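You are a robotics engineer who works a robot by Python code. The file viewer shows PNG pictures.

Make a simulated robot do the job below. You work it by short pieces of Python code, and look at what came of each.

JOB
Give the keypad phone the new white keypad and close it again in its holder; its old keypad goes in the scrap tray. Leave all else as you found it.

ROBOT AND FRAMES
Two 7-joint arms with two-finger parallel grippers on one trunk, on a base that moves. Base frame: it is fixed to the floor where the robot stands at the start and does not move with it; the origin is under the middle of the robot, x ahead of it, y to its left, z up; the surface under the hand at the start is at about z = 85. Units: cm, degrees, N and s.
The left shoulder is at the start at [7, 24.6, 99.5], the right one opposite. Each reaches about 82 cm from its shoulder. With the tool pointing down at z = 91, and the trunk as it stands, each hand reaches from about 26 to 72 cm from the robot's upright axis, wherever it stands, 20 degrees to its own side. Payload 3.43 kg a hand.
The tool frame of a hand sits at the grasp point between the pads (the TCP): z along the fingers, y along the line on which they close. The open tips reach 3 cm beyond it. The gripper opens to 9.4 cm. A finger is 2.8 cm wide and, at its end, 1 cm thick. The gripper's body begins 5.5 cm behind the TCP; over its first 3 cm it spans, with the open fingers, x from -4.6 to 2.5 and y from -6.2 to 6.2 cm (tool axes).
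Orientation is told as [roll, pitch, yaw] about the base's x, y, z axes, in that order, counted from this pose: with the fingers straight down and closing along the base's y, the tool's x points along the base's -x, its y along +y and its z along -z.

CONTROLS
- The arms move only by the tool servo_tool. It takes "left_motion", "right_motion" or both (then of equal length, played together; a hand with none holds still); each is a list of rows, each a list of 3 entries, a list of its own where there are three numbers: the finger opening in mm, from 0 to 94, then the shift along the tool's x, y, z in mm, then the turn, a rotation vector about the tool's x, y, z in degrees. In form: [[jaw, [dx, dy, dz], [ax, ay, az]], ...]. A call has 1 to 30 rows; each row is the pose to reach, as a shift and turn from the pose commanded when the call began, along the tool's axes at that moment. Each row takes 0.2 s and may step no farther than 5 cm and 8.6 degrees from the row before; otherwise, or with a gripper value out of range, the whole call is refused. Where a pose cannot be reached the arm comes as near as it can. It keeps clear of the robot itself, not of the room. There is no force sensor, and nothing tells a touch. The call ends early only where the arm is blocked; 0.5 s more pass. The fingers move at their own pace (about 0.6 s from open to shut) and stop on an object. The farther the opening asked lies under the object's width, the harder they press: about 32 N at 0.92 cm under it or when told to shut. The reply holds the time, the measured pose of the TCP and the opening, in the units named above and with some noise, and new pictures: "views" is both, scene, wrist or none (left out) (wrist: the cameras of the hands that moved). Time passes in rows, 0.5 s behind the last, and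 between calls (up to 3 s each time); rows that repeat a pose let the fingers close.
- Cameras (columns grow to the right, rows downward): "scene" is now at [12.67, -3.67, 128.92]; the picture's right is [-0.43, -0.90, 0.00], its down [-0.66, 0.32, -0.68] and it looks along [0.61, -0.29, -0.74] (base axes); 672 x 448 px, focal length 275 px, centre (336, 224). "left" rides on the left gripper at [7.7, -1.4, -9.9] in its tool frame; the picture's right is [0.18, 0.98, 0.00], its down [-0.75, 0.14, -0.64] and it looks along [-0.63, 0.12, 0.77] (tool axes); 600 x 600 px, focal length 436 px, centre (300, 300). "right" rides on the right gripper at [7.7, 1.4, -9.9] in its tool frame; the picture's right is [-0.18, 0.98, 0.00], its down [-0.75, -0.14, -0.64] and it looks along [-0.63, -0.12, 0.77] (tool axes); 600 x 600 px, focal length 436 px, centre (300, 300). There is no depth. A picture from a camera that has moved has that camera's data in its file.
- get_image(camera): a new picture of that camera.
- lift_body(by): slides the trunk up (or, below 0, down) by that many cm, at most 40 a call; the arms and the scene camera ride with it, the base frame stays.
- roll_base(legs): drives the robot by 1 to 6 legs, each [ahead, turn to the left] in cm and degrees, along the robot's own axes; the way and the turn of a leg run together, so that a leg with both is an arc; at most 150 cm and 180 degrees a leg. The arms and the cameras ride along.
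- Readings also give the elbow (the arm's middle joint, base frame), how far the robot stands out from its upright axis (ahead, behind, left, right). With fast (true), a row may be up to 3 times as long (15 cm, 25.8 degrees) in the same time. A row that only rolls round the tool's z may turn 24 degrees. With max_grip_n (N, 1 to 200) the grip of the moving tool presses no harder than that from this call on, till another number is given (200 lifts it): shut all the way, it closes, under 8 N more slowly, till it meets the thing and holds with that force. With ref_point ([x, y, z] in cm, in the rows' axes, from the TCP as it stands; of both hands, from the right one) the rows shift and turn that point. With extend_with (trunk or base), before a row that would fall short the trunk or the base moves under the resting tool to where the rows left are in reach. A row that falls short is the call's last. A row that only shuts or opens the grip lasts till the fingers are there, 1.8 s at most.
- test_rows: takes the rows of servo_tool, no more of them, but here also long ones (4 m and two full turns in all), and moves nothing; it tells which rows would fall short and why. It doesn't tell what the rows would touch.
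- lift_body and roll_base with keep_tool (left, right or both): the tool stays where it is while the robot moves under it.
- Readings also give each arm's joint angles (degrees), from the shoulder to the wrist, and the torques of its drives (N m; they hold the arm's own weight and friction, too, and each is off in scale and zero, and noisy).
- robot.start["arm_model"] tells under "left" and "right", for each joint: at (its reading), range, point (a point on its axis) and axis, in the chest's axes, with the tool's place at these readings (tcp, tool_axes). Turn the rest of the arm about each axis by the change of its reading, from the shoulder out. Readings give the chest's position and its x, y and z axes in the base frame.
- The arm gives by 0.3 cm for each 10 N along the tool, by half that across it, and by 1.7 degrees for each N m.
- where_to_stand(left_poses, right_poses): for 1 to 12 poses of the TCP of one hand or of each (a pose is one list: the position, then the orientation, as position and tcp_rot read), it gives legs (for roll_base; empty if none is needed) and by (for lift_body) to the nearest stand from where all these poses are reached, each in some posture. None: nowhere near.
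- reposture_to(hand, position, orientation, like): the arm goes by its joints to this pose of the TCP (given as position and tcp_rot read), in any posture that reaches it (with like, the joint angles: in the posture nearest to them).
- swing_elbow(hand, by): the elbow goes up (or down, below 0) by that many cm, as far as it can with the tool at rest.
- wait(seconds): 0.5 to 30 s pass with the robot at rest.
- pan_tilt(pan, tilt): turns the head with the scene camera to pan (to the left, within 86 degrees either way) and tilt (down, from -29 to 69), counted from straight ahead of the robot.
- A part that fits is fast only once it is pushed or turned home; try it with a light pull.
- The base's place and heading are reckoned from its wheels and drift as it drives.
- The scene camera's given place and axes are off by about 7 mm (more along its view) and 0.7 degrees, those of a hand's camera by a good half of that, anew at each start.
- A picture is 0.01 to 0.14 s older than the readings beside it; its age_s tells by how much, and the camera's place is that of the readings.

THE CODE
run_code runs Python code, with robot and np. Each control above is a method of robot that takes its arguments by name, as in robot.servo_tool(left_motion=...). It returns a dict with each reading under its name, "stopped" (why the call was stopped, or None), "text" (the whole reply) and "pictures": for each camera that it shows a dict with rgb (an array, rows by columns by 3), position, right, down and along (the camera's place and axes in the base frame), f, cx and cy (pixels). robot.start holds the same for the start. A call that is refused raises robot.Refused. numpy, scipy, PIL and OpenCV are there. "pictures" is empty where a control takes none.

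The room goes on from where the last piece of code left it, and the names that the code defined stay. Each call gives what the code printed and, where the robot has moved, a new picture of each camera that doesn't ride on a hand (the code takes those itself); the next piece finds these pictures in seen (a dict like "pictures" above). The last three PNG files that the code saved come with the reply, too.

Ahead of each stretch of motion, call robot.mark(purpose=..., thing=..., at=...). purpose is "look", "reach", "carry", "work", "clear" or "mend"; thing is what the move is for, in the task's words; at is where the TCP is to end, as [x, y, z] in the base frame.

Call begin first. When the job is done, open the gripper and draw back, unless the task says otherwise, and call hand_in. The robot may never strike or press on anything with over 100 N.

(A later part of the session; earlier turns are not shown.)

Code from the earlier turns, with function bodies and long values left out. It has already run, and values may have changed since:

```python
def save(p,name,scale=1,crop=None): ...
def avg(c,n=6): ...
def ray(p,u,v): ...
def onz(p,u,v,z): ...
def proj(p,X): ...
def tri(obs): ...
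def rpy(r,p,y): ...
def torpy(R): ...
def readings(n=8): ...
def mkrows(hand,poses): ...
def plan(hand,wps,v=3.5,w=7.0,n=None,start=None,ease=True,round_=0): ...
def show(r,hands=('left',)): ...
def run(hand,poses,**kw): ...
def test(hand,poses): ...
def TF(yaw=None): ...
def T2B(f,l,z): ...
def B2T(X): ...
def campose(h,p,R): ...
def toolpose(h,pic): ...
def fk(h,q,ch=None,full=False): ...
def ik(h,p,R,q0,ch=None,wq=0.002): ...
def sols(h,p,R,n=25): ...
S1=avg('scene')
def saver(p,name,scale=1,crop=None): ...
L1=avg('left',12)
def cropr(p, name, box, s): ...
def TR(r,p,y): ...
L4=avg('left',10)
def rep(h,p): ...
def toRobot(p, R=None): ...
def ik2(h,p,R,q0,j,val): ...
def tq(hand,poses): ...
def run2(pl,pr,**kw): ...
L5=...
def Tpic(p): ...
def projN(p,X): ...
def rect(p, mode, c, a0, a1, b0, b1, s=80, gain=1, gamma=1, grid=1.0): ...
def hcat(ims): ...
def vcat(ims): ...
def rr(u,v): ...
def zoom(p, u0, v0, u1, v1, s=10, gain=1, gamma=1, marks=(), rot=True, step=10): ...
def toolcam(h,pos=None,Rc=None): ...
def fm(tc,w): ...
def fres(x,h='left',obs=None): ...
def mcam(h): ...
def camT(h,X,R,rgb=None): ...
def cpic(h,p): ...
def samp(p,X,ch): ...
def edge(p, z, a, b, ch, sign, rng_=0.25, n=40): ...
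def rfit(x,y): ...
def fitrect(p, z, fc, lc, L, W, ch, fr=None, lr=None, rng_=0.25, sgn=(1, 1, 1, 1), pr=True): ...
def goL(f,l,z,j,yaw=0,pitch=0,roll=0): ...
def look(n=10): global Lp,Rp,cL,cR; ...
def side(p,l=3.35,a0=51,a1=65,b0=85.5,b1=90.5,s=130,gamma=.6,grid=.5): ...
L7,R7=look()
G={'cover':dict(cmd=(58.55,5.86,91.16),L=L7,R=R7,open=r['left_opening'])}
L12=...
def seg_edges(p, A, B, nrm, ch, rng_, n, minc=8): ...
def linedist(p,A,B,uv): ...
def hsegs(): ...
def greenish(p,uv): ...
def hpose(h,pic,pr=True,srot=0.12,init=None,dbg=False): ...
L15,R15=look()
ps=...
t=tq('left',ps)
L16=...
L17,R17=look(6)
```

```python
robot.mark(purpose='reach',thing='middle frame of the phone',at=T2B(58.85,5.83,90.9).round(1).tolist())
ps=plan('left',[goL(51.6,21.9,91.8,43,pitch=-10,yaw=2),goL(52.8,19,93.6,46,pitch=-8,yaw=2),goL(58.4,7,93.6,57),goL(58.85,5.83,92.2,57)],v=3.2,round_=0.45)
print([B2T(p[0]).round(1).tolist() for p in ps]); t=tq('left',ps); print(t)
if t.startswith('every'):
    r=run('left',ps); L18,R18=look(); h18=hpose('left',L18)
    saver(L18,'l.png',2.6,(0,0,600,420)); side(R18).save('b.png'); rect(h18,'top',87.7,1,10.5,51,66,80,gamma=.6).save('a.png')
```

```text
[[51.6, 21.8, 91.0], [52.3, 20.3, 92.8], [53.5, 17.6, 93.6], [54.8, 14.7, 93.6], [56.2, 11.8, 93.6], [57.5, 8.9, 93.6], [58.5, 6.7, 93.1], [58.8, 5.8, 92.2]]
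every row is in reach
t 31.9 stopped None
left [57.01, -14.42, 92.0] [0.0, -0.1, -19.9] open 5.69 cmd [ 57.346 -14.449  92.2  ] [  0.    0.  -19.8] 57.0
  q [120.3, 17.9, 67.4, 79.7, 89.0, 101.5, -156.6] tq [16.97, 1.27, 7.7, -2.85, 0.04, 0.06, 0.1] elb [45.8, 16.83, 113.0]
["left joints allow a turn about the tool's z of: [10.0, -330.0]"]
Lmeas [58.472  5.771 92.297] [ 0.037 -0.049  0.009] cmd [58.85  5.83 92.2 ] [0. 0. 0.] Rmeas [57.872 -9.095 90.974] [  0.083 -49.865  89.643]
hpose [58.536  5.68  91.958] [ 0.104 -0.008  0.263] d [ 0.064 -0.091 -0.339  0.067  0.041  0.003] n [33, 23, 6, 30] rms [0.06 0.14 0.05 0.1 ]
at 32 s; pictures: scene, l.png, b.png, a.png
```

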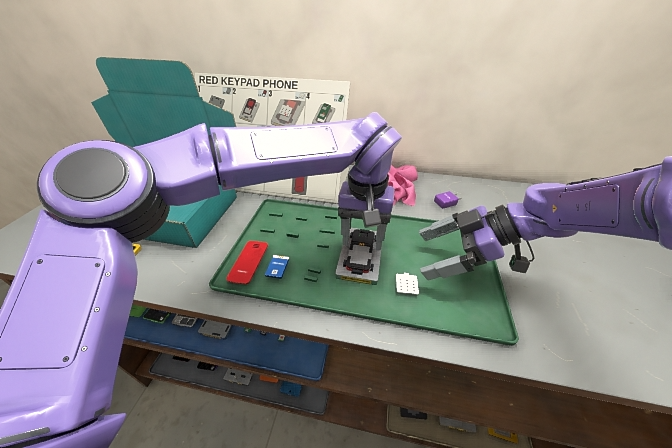

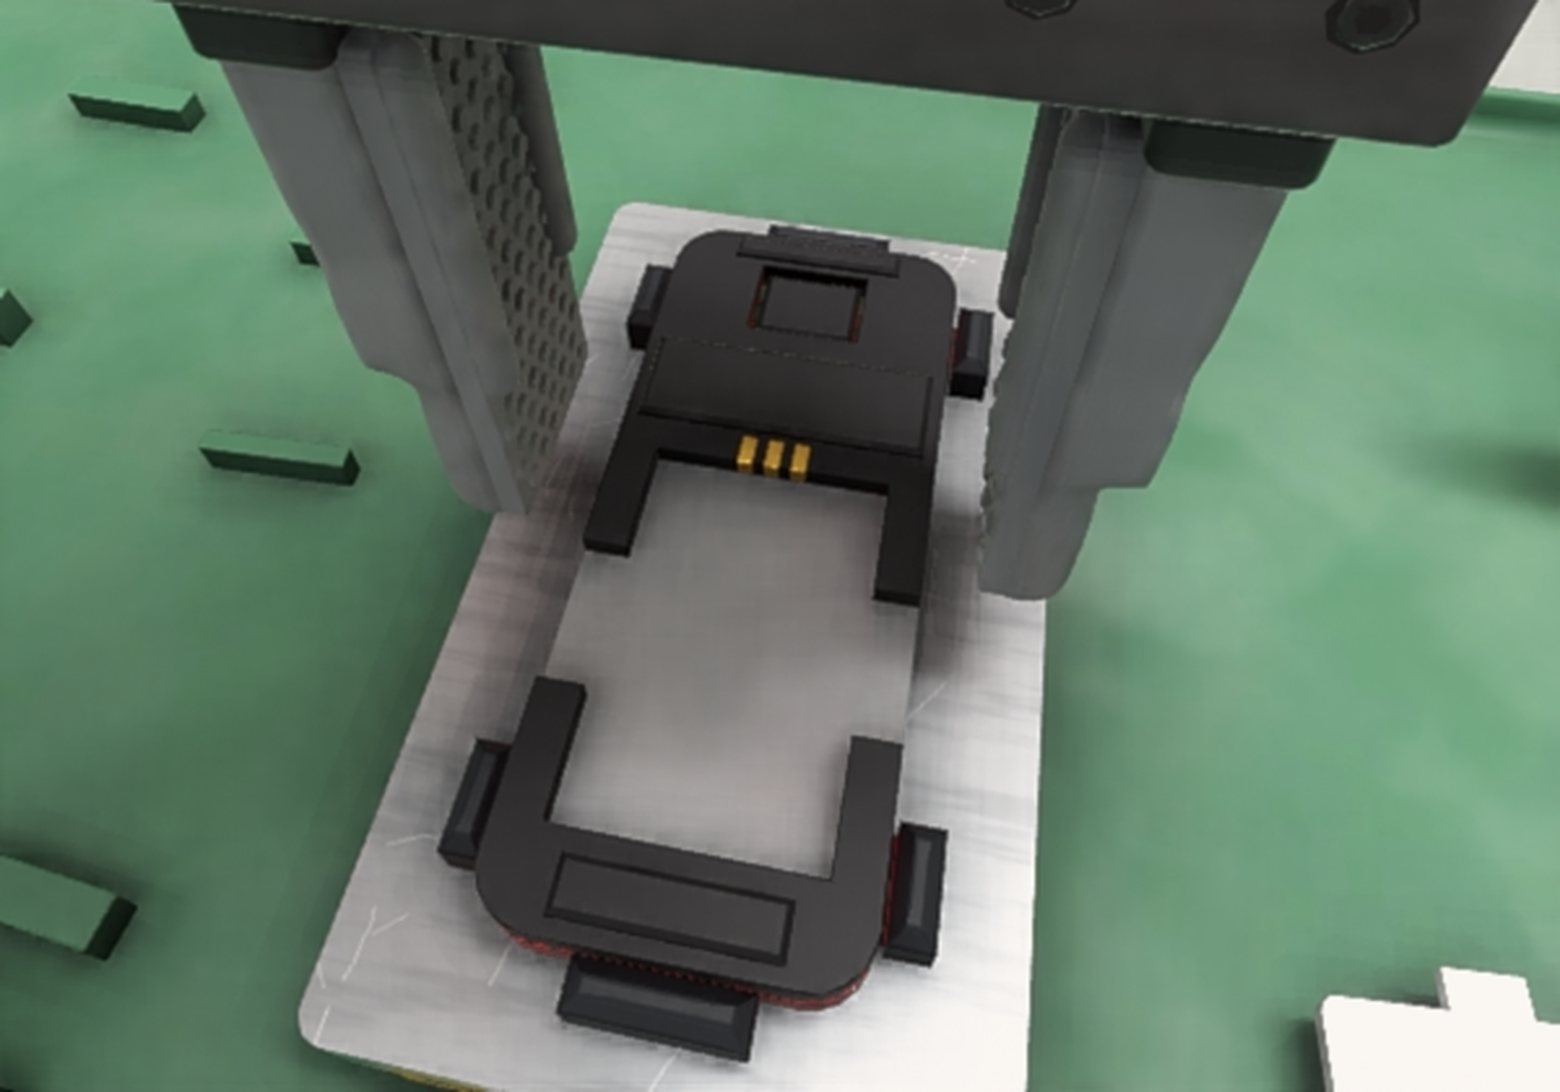

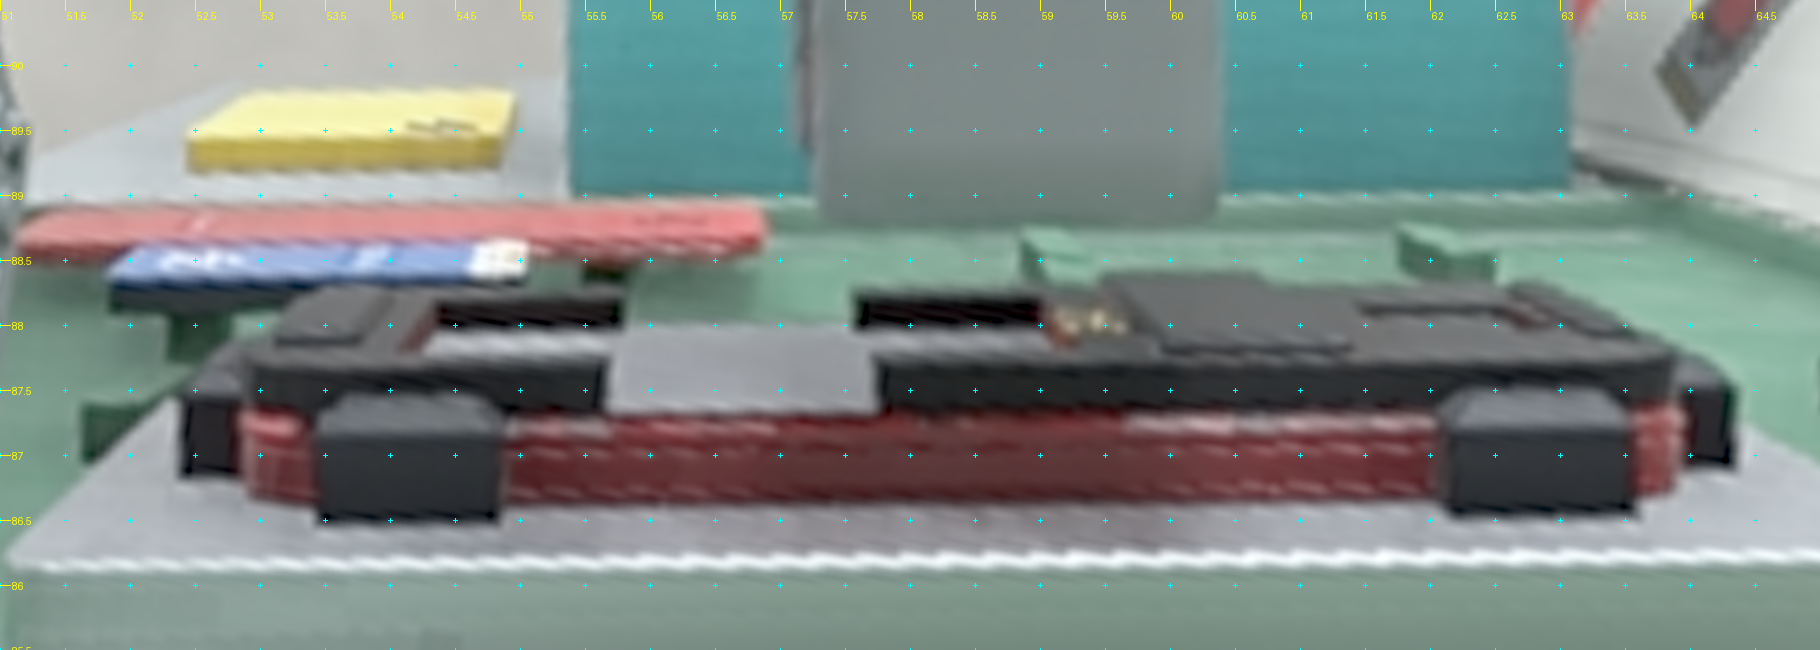

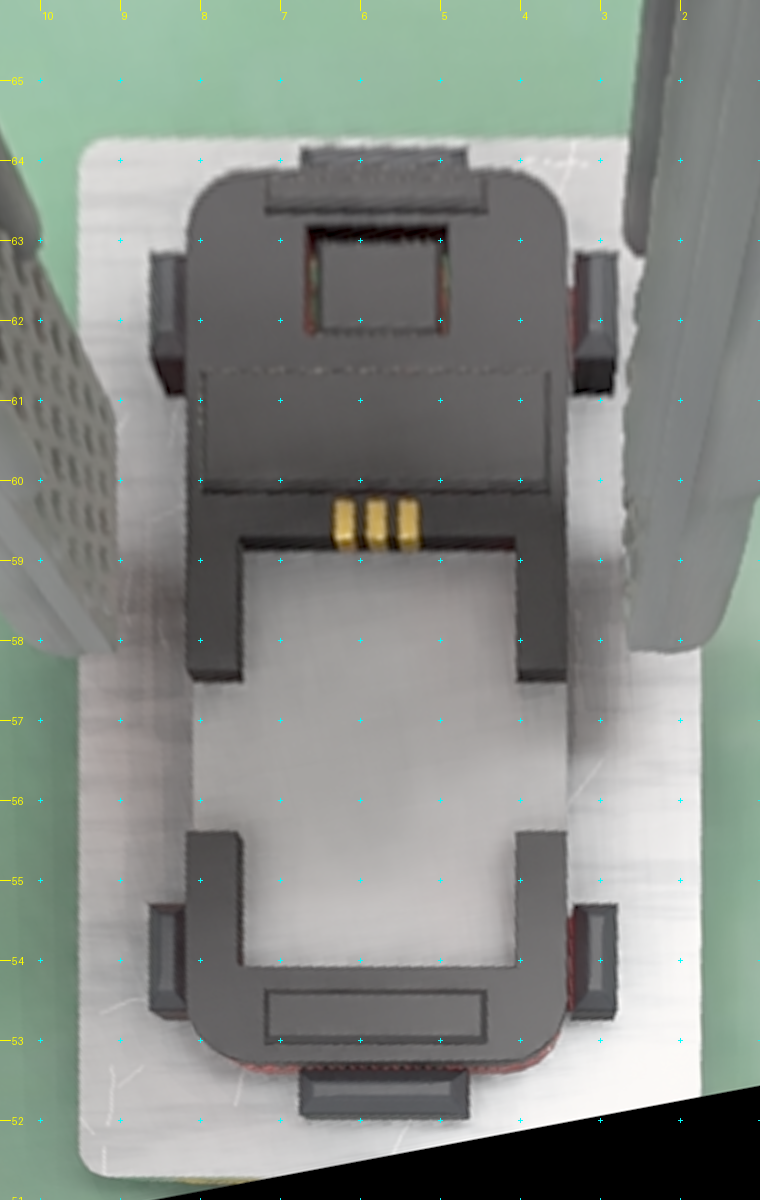

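```python
r=run('left',[goL(58.87,5.92,91.5,57,yaw=-.15),goL(58.87,5.93,90.95,57,yaw=-.15),goL(58.87,5.93,90.76,57,yaw=-.15)])
L19,R19=look(); h19=hpose('left',L19)
side(R19,3.4,55,63,86.5,89.5,220,grid=.25).save('b.png')
```

```text
t 32.8 stopped None
left [57.22, -14.39, 90.41] [-0.2, -0.4, -19.9] open 5.69 cmd [ 57.398 -14.362  90.76 ] [  0.     0.   -19.95] 57
  q [118.8, 18.5, 67.2, 80.9, 88.4, 99.4, -155.2] tq [16.96, 1.83, 7.38, -2.7, 0.1, 0.04, 0.11] elb [46.13, 17.38, 112.38]
["left joints allow a turn about the tool's z of: [10.0, -330.0]"]
Lmeas [58.612  5.949 90.444] [-0.091 -0.264 -0.19 ] cmd [58.87  5.93 90.76] [ 0.    0.   -0.15] Rmeas [57.865 -9.108 90.969] [  0.098 -49.89   89.635]
hpose [58.669  5.853 90.348] [ 0.008 -0.163  0.197] d [ 0.057 -0.095 -0.096  0.098  0.101  0.138] n [27, 22, 6, 27] rms [0.13 0.11 0.54 0.1 ]
at 33 s; pictures: scene, b.png
```

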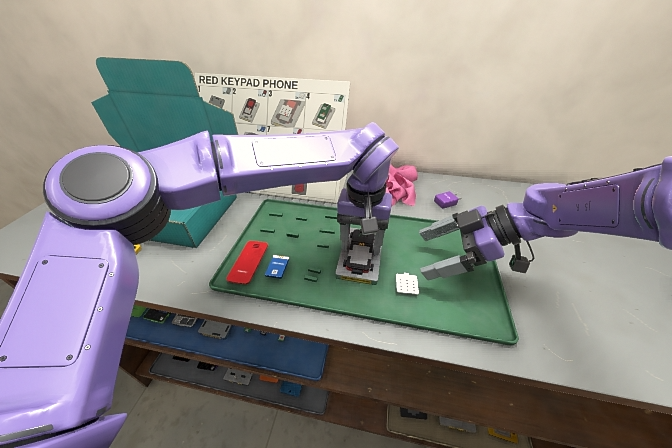

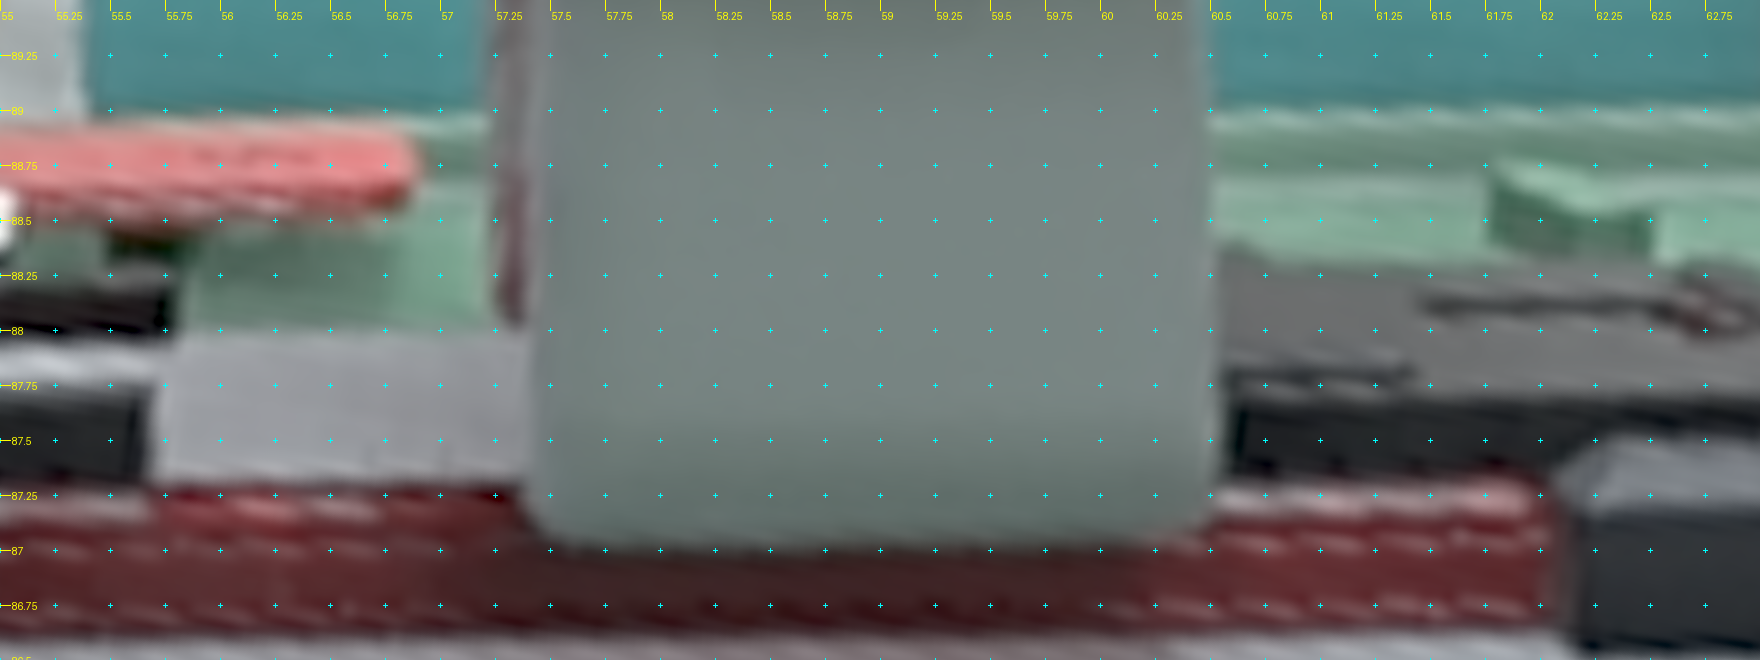

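```python
r=run('left',[goL(58.87,5.89,90.94,57,yaw=-.25)])
L19,R19=look(); h19=hpose('left',L19)
side(R19,3.4,55,63,86.5,89.5,220,grid=.25).save('b.png')
```

```text
t 33.6 stopped None
left [57.14, -14.4, 90.73] [-0.2, 0.2, -20.3] open 5.69 cmd [ 57.385 -14.4    90.94 ] [  0.     0.   -20.05] 57
  q [118.9, 18.4, 67.2, 80.5, 88.7, 99.9, -156.1] tq [17.81, 1.89, 7.69, -2.88, 0.05, 0.02, 0.08] elb [46.13, 16.99, 112.46]
["left joints allow a turn about the tool's z of: [10.0, -330.0]"]
Lmeas [58.687  5.876 90.653] [-0.194  0.247 -0.391] cmd [58.87  5.89 90.94] [ 0.    0.   -0.25] Rmeas [57.865 -9.108 90.97 ] [  0.097 -49.893  89.635]
hpose [58.639  5.853 90.544] [-0.098  0.313 -0.129] d [-0.049 -0.023 -0.108  0.096  0.066  0.011] n [28, 22, 6, 27] rms [0.12 0.12 0.48 0.1 ]
at 34 s; pictures: scene, b.png
```

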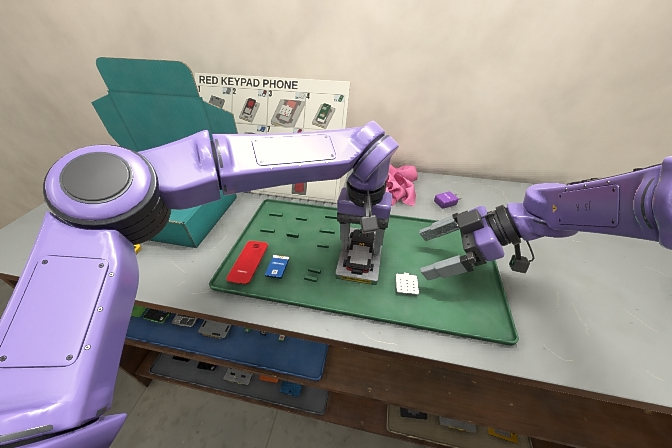

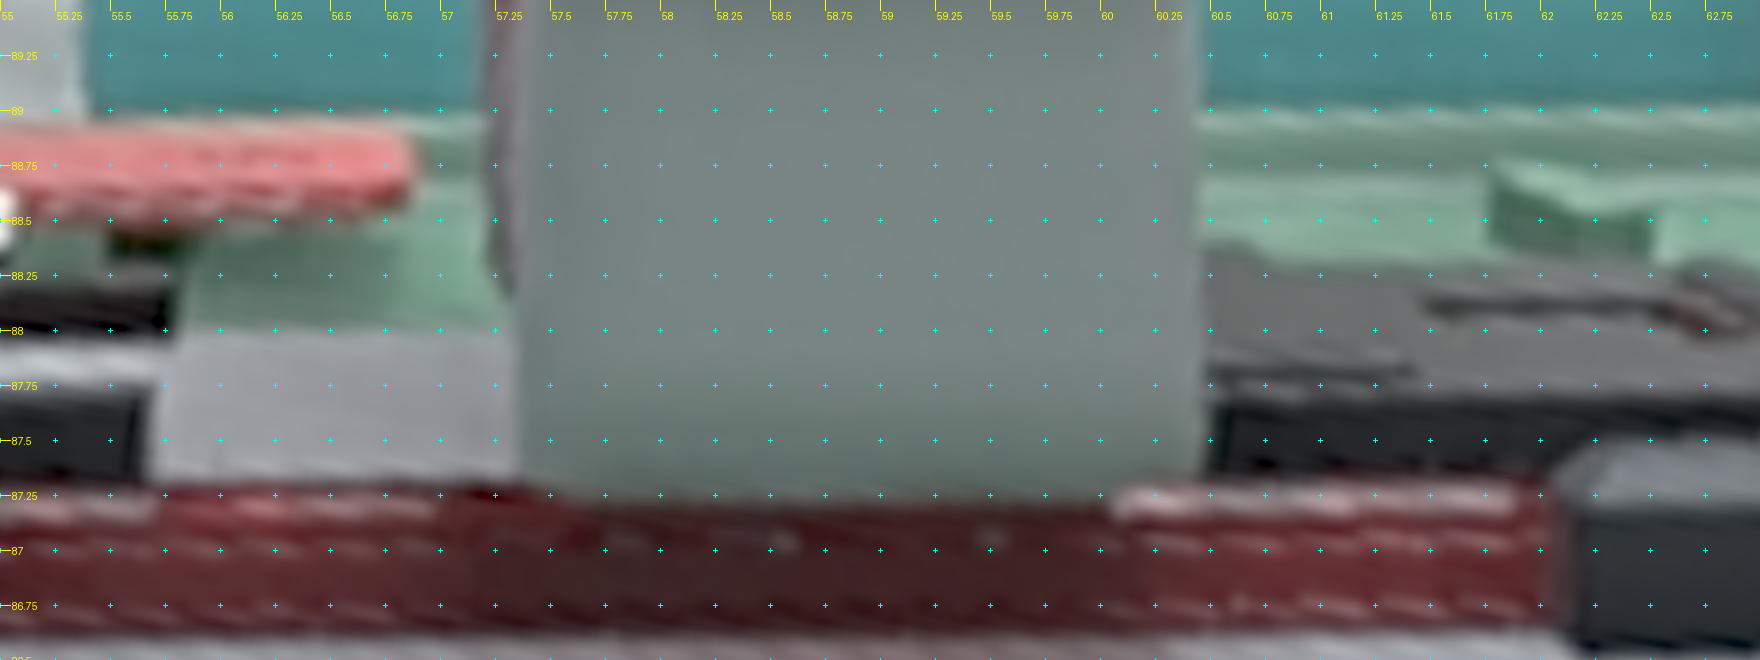

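```python
r=run('left',[goL(58.87,5.89,90.94,0,yaw=-.25)],max_grip_n=22)
L20,R20=look(); h20=hpose('left',L20); G['frame']=dict(cmd=(58.87,5.89,90.94,-.25),L=L20,R=R20,open=r['left_opening'])
if 4.5<r['left_opening']<4.8:
    robot.mark(purpose='work',thing='middle frame, pulled off the front shell',at=T2B(58.87,5.89,92.5).round(1).tolist())
    r=run('left',[goL(58.87,5.89,90.94+d,0,yaw=-.25) for d in (0.12,0.3,0.55,0.9,1.3,1.5)])
    L21,R21=look(); h21=hpose('left',L21)
    saver(L21,'l.png',2.6,(0,0,600,420)); vcat([side(R20),side(R21)]).save('b.png')
```

```text
t 34.8 stopped None
left [57.12, -14.42, 90.77] [-0.3, 0.2, -20.3] open 4.74 cmd [ 57.385 -14.4    90.94 ] [  0.     0.   -20.05] 0
  q [118.9, 18.4, 67.2, 80.5, 88.7, 99.9, -156.1] tq [17.17, 1.18, 7.21, -3.16, 0.04, 0.09, 0.1] elb [46.13, 16.99, 112.46]
["left joints allow a turn about the tool's z of: [10.0, -330.0]"]
Lmeas [58.674  5.851 90.689] [-0.184  0.198 -0.376] cmd [58.87  5.89 90.94] [ 0.    0.   -0.25] Rmeas [57.854 -9.112 90.98 ] [  0.089 -49.894  89.648]
hpose [58.611  5.786 90.597] [-0.117  0.246 -0.12 ] d [-0.062 -0.065 -0.092  0.067  0.048  0.006] n [24, 27, 7, 23] rms [0.06 0.1  0.14 0.1 ]
t 36.6 stopped None
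left [57.21, -14.33, 92.25] [-0.3, 0.2, -20.3] open 4.74 cmd [ 57.385 -14.4    92.44 ] [  0.     0.   -20.05] 0
  q [120.4, 18.2, 67.4, 79.5, 89.1, 101.9, -157.7] tq [18.01, 2.0, 7.69, -2.93, 0.11, 0.06, 0.12] elb [45.74, 17.22, 112.87]
["left joints allow a turn about the tool's z of: [10.0, -330.0]"]
Lmeas [58.578  6.001 92.34 ] [-0.147  0.135 -0.443] cmd [58.87  5.89 92.44] [ 0.    0.   -0.25] Rmeas [57.868 -9.118 90.97 ] [  0.099 -49.896  89.638]
hpose [58.647  5.894 92.143] [-0.155  0.16  -0.071] d [ 0.069 -0.107 -0.196 -0.008  0.025  0.122] n [27, 31, 2, 3] rms [0.11 0.12 0.29 0.11]
at 37 s; pictures: scene, l.png, b.png
```

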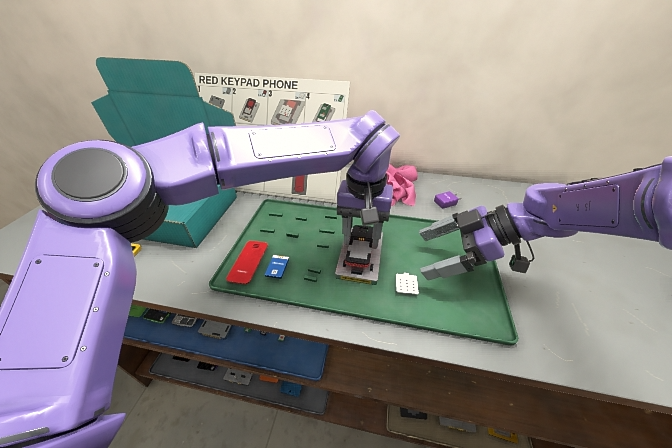

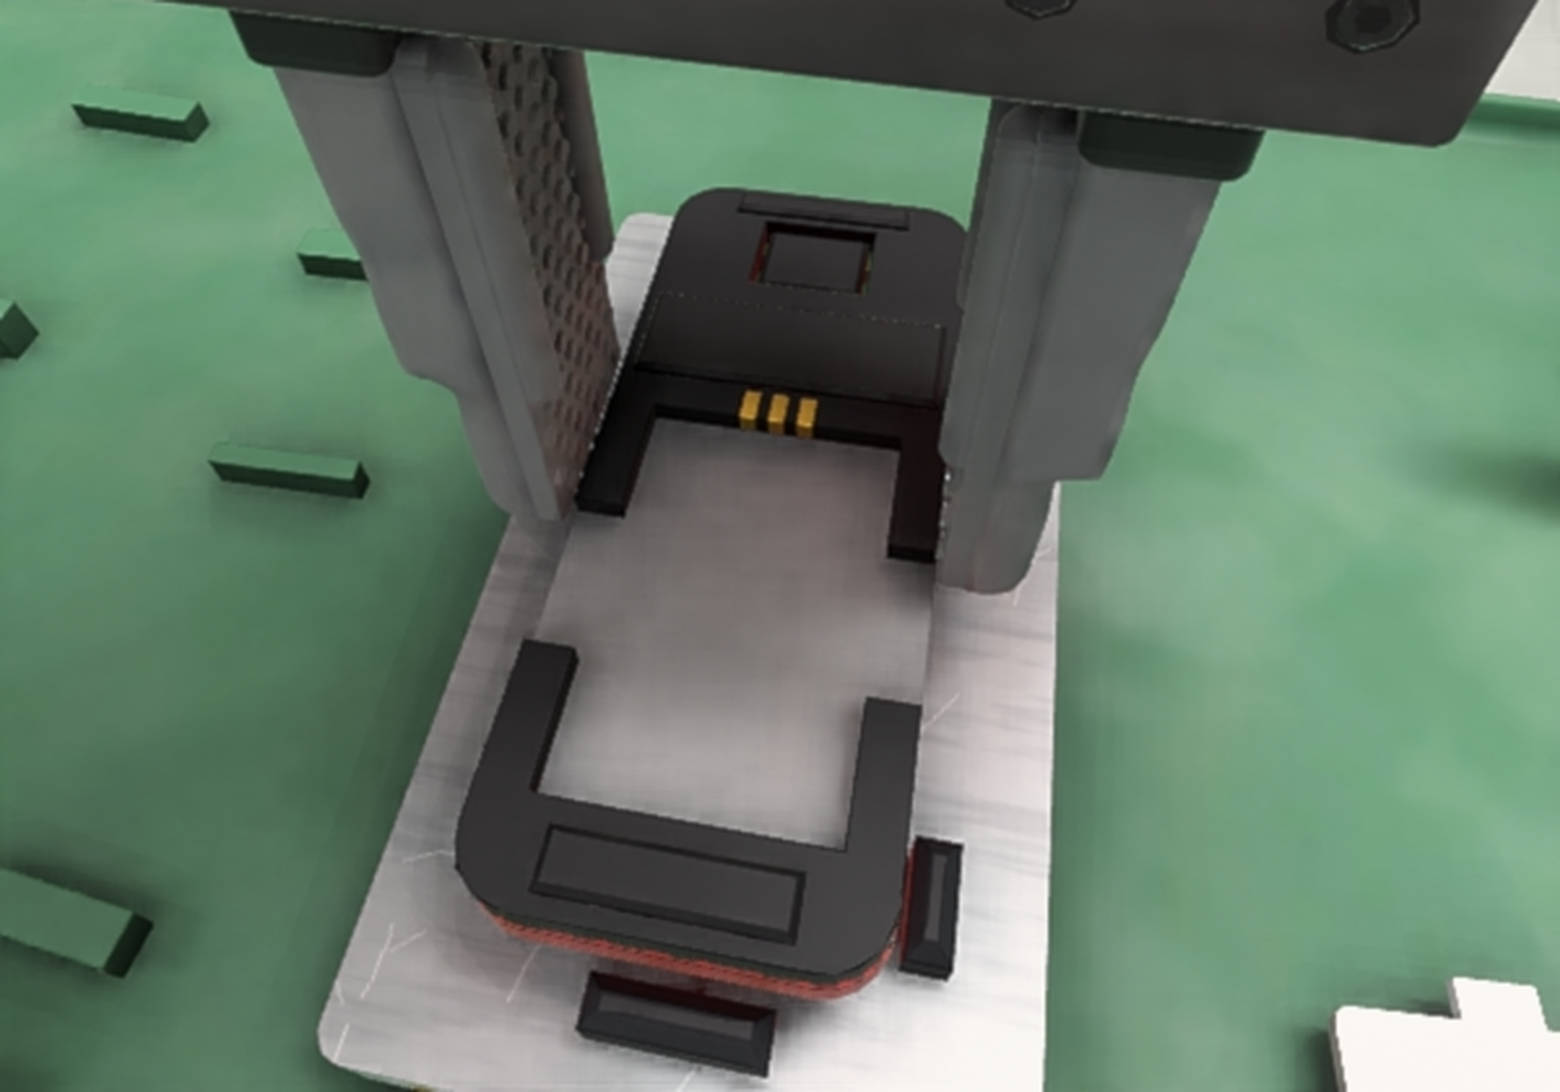

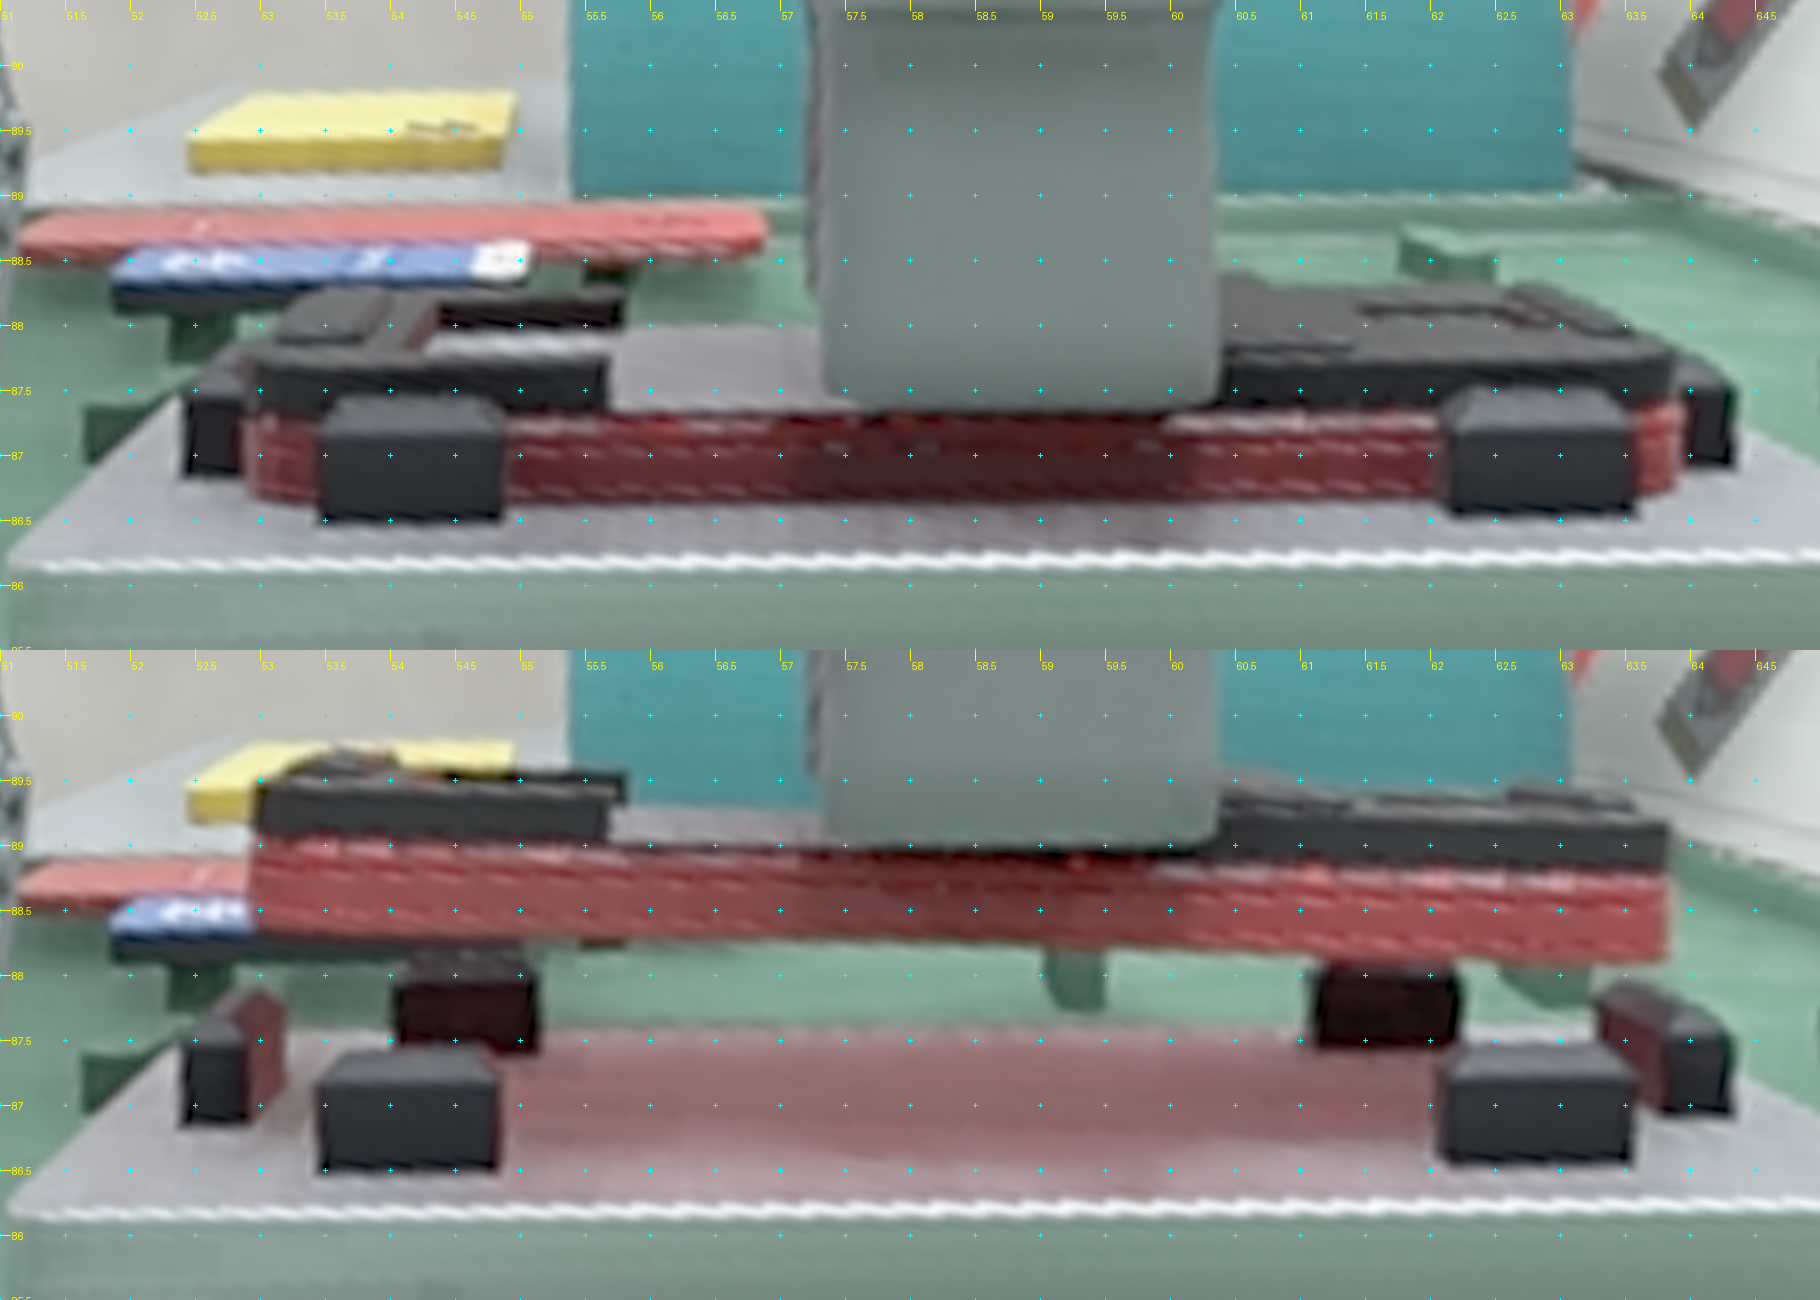

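```python
Ra=avg('right',20); Sa=avg('scene',20)
# card plane from L1 and S1
for a,b in (((1236,838),(625,329)),((507,978),(451,423)),((890,752),(536,333)),((982,258),(509,139))):
    X,e=tri([(L1,600-a[0]/2.6,450-a[1]/2.6),(S1,b[0]/2.5,b[1]/2.5)]); print(B2T(X),e)
zoom(Ra,130,270,250,420,9).save('a.png')
hcat([zoom(L20,190,20,450,380,3,gamma=.6),zoom(L21,190,20,450,380,3,gamma=.6)]).save('b.png')
```

```text
[78.793 15.944 94.216] [array([ 0.2, -5.8]), array([-0.3, -1.6])]
[79.412 37.118 83.515] [array([ 1.2, -0.9]), array([ 0.2, -0.3])]
[81.891 25.775 92.743] [array([ 0.4, -6.4]), array([-0.7, -2. ])]
[ 89.536  25.273 108.422] [array([-4.5, -6.3]), array([-3. , -2.4])]
at 37 s; pictures: a.png, b.png
```

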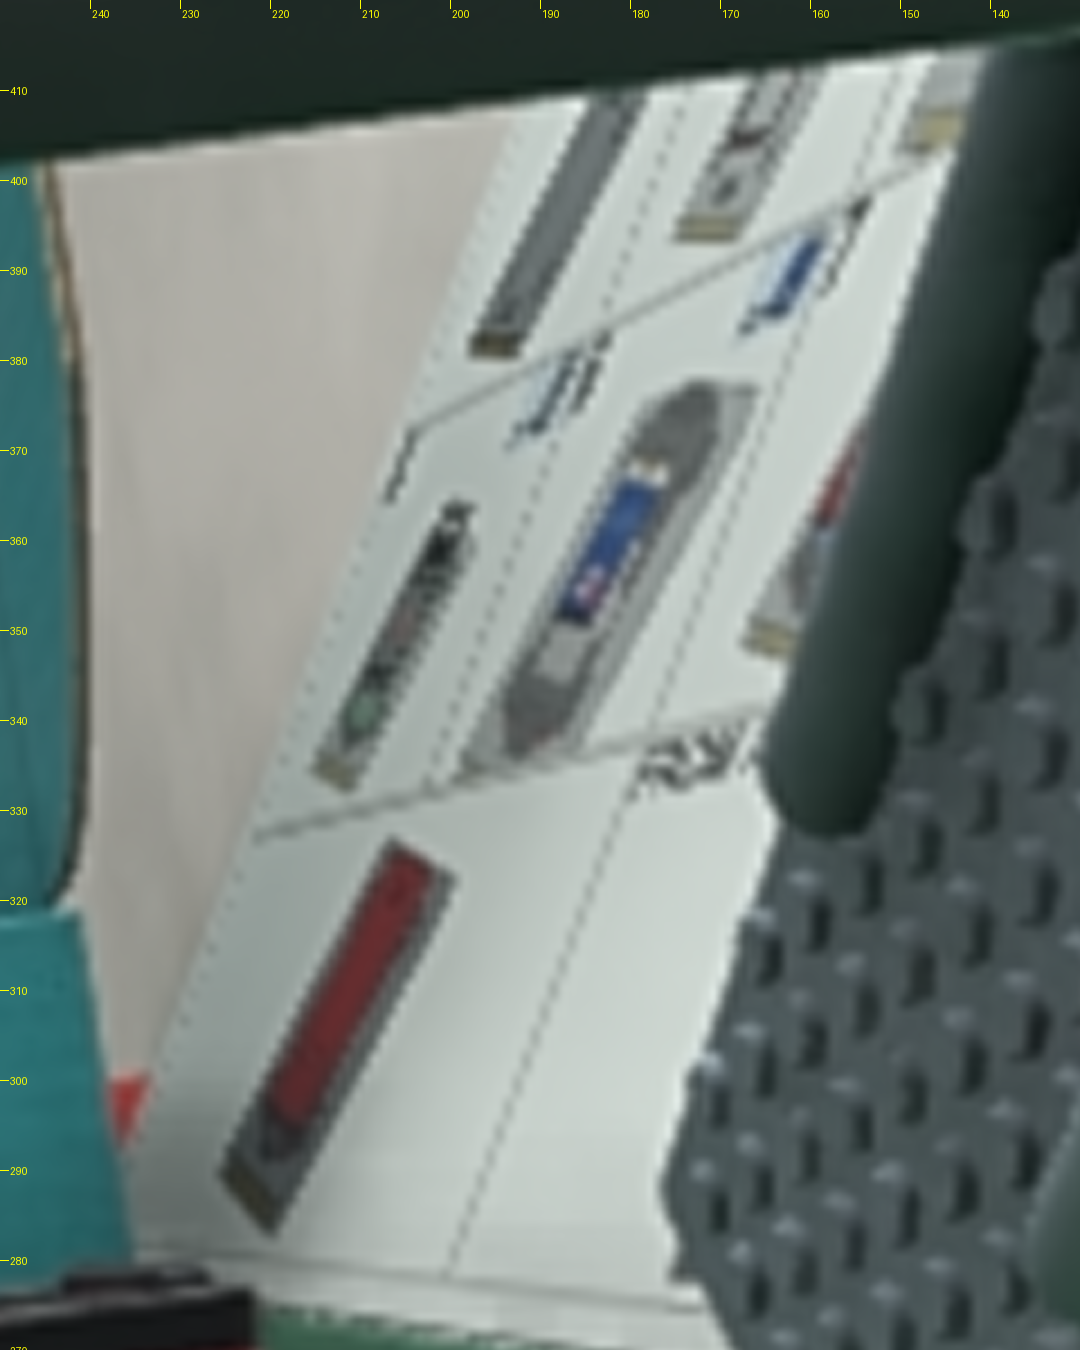

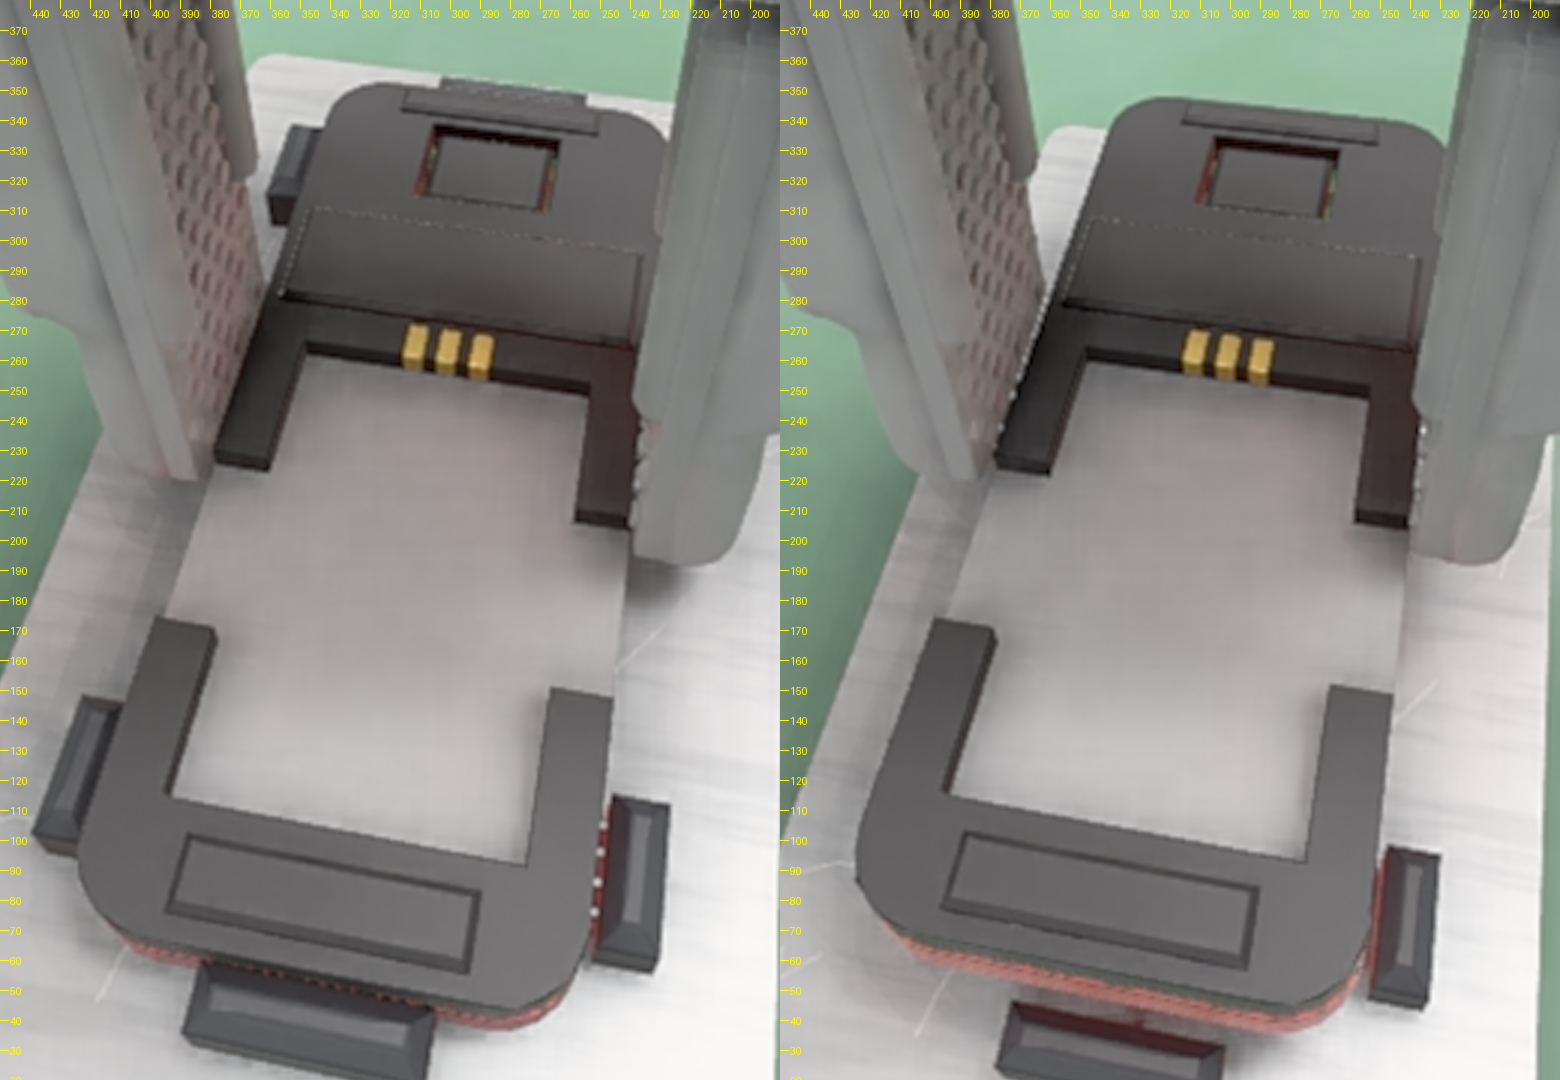

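```python
h5=hpose('left',L5); h18=hpose('left',L18); h4=hpose('left',L4)
print('cover'); fitrect(h5,88.0,58.35,5.75,11.2,4.8,[1,-.6,-.4],rng_=0.25); fitrect(h4,88.0,58.35,5.75,11.2,4.8,[1,-.6,-.4],rng_=0.25)
print('frame'); fitrect(h18,87.68,58.33,5.8,11.1,4.74,[-1,-1,-1],fr=(58,60.5),rng_=0.2); fitrect(h18,87.68,58.33,5.8,11.1,4.74,[-1,-1,-1],fr=(54.95,55.4),rng_=0.2)
h12=hpose('left',L12); print('batt'); fitrect(h12,87.83,56.6,5.78,5.3,3.4,[-.5,0,1],rng_=0.2)
vcat([hcat([zoom(L7,350,205,400,295,9,gamma=.55),zoom(L20,350,205,400,295,9,gamma=.55),zoom(L21,350,205,400,295,9,gamma=.55)]),
hcat([zoom(L7,215,180,265,260,9,gamma=.55),zoom(L20,215,180,265,260,9,gamma=.55),zoom(L21,215,180,265,260,9,gamma=.55)])]).save('a.png')
```

```text
hpose [57.28   5.217 93.563] [ 0.01  -0.162 -0.023] d [ 0.015 -0.01  -0.153  0.063 -0.036 -0.026] n [50, 50, 35, 16] rms [0.05 0.11 0.14 0.09]
hpose [58.536  5.68  91.958] [ 0.104 -0.008  0.263] d [ 0.064 -0.091 -0.339  0.067  0.041  0.003] n [33, 23, 6, 30] rms [0.06 0.14 0.05 0.1 ]
hpose [58.924  5.293 99.589] [-0.171 -0.299 -0.057] d [ 0.03   0.142 -0.247  0.046 -0.003 -0.024] n [49, 43, 0, 45] rms [ 0.07  0.08 -1.    0.09]
cover
{'f': 58.357, 'l': 5.768, 'L': 11.267, 'W': 4.81, 'yawL': 0.0, 'yawR': 0.053, 'yawN': -0.073, 'yawF': 0.187, 'near': 52.724, 'far': 63.991} sd [0.012 0.006 0.006 0.006]
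{'f': 58.396, 'l': 5.771, 'L': 11.171, 'W': 4.792, 'yawL': 0.007, 'yawR': 0.074, 'yawN': 4.019, 'yawF': 0.231, 'near': 52.81, 'far': 63.981} sd [0.014 0.007 0.05  0.017]
frame
{'f': 58.447, 'l': 5.795, 'L': 11.012, 'W': 4.789, 'yawL': -0.23, 'yawR': 0.224, 'yawN': 0.039, 'yawF': 0.134, 'near': 52.941, 'far': 63.953} sd [0.003 0.004 0.002 0.045]
{'f': 58.447, 'l': 5.798, 'L': 11.012, 'W': 4.8, 'yawL': 0.19, 'yawR': -0.139, 'yawN': 0.039, 'yawF': 0.134, 'near': 52.941, 'far': 63.953} sd [0.001 0.001 0.002 0.045]
hpose [56.724  5.79  92.123] [ 0.062 -9.802 -0.002] d [-0.065 -0.045 -0.185  0.074  0.082  0.108] n [27, 32, 31, 9] rms [0.11 0.06 0.74 0.14]
batt
{'f': 56.657, 'l': 5.778, 'L': 5.35, 'W': 3.424, 'yawL': 0.141, 'yawR': -0.098, 'yawN': 0.131, 'yawF': 0.159, 'near': 53.982, 'far': 59.332} sd [0.006 0.004 0.002 0.006]
at 37 s; pictures: a.png
```

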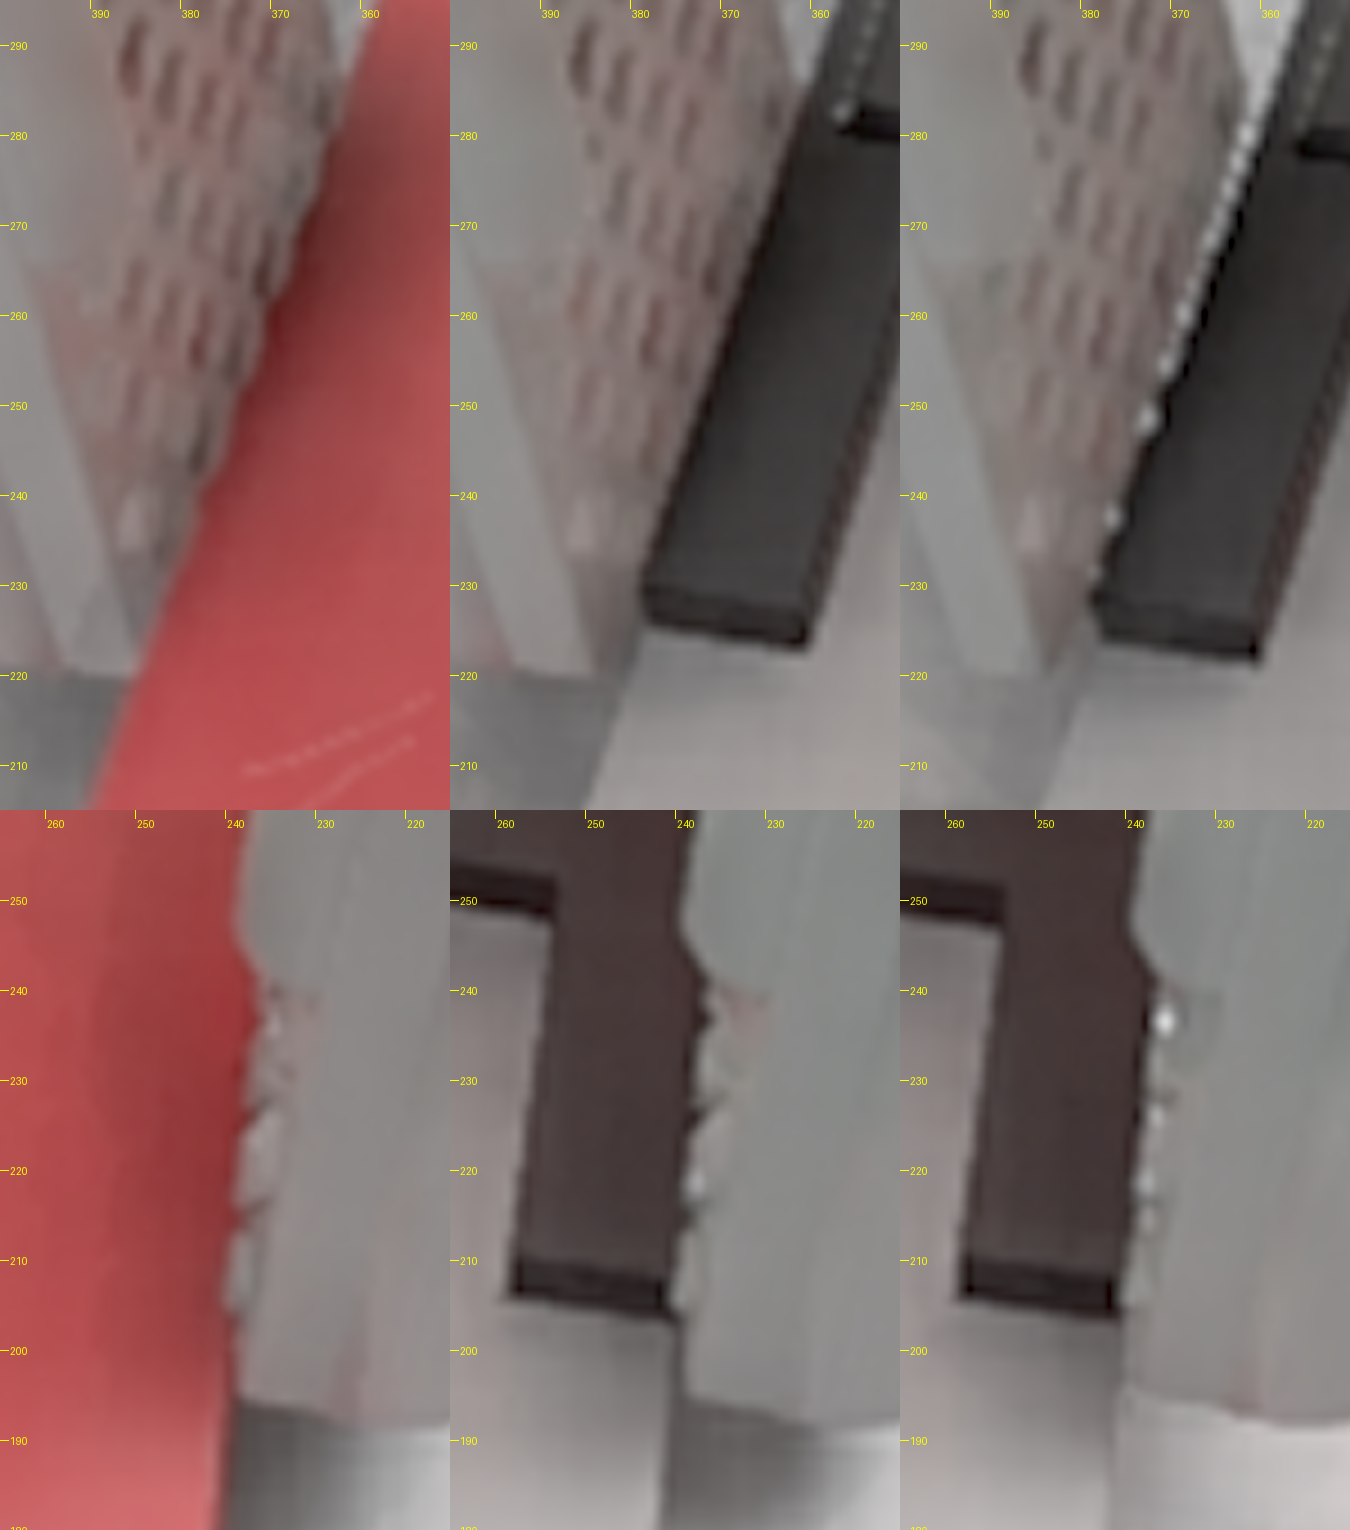

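```python
robot.mark(purpose='mend',thing='keypad phone back into its holder',at=T2B(58.8,5.83,90.7).round(1).tolist())
r=run('left',[goL(58.82,5.85,92.15,0,yaw=-.2,pitch=-1.0),goL(58.79,5.82,91.9,0,yaw=-.2,pitch=-1.6)])
L22,R22=look(); h22=hpose('left',L22)
saver(L22,'l.png',2.0,(0,0,600,420)); vcat([side(R20),side(R22)]).save('b.png')
```

```text
t 37.3 stopped None
left [56.96, -14.41, 91.69] [-0.3, -1.5, -20.3] open 4.74 cmd [ 57.286 -14.438  91.9  ] [ -0.   -1.6 -20. ] 0
  q [120.1, 19.0, 67.7, 81.6, 88.2, 99.6, -155.1] tq [17.02, 1.2, 7.89, -3.01, 0.06, 0.0, 0.1] elb [45.63, 17.48, 112.72]
["left joints allow a turn about the tool's z of: [10.0, -330.0]"]
Lmeas [58.539  5.821 91.821] [-0.324 -1.447 -0.469] cmd [58.79  5.82 91.9 ] [-0.  -1.6 -0.2] Rmeas [57.86  -9.099 90.978] [  0.091 -49.882  89.648]
hpose [58.523  5.768 91.623] [-0.324 -1.439 -0.104] d [-0.017 -0.054 -0.198 -0.     0.008  0.115] n [25, 30, 4, 5] rms [0.05 0.11 0.11 0.08]
at 37 s; pictures: scene, l.png, b.png
```

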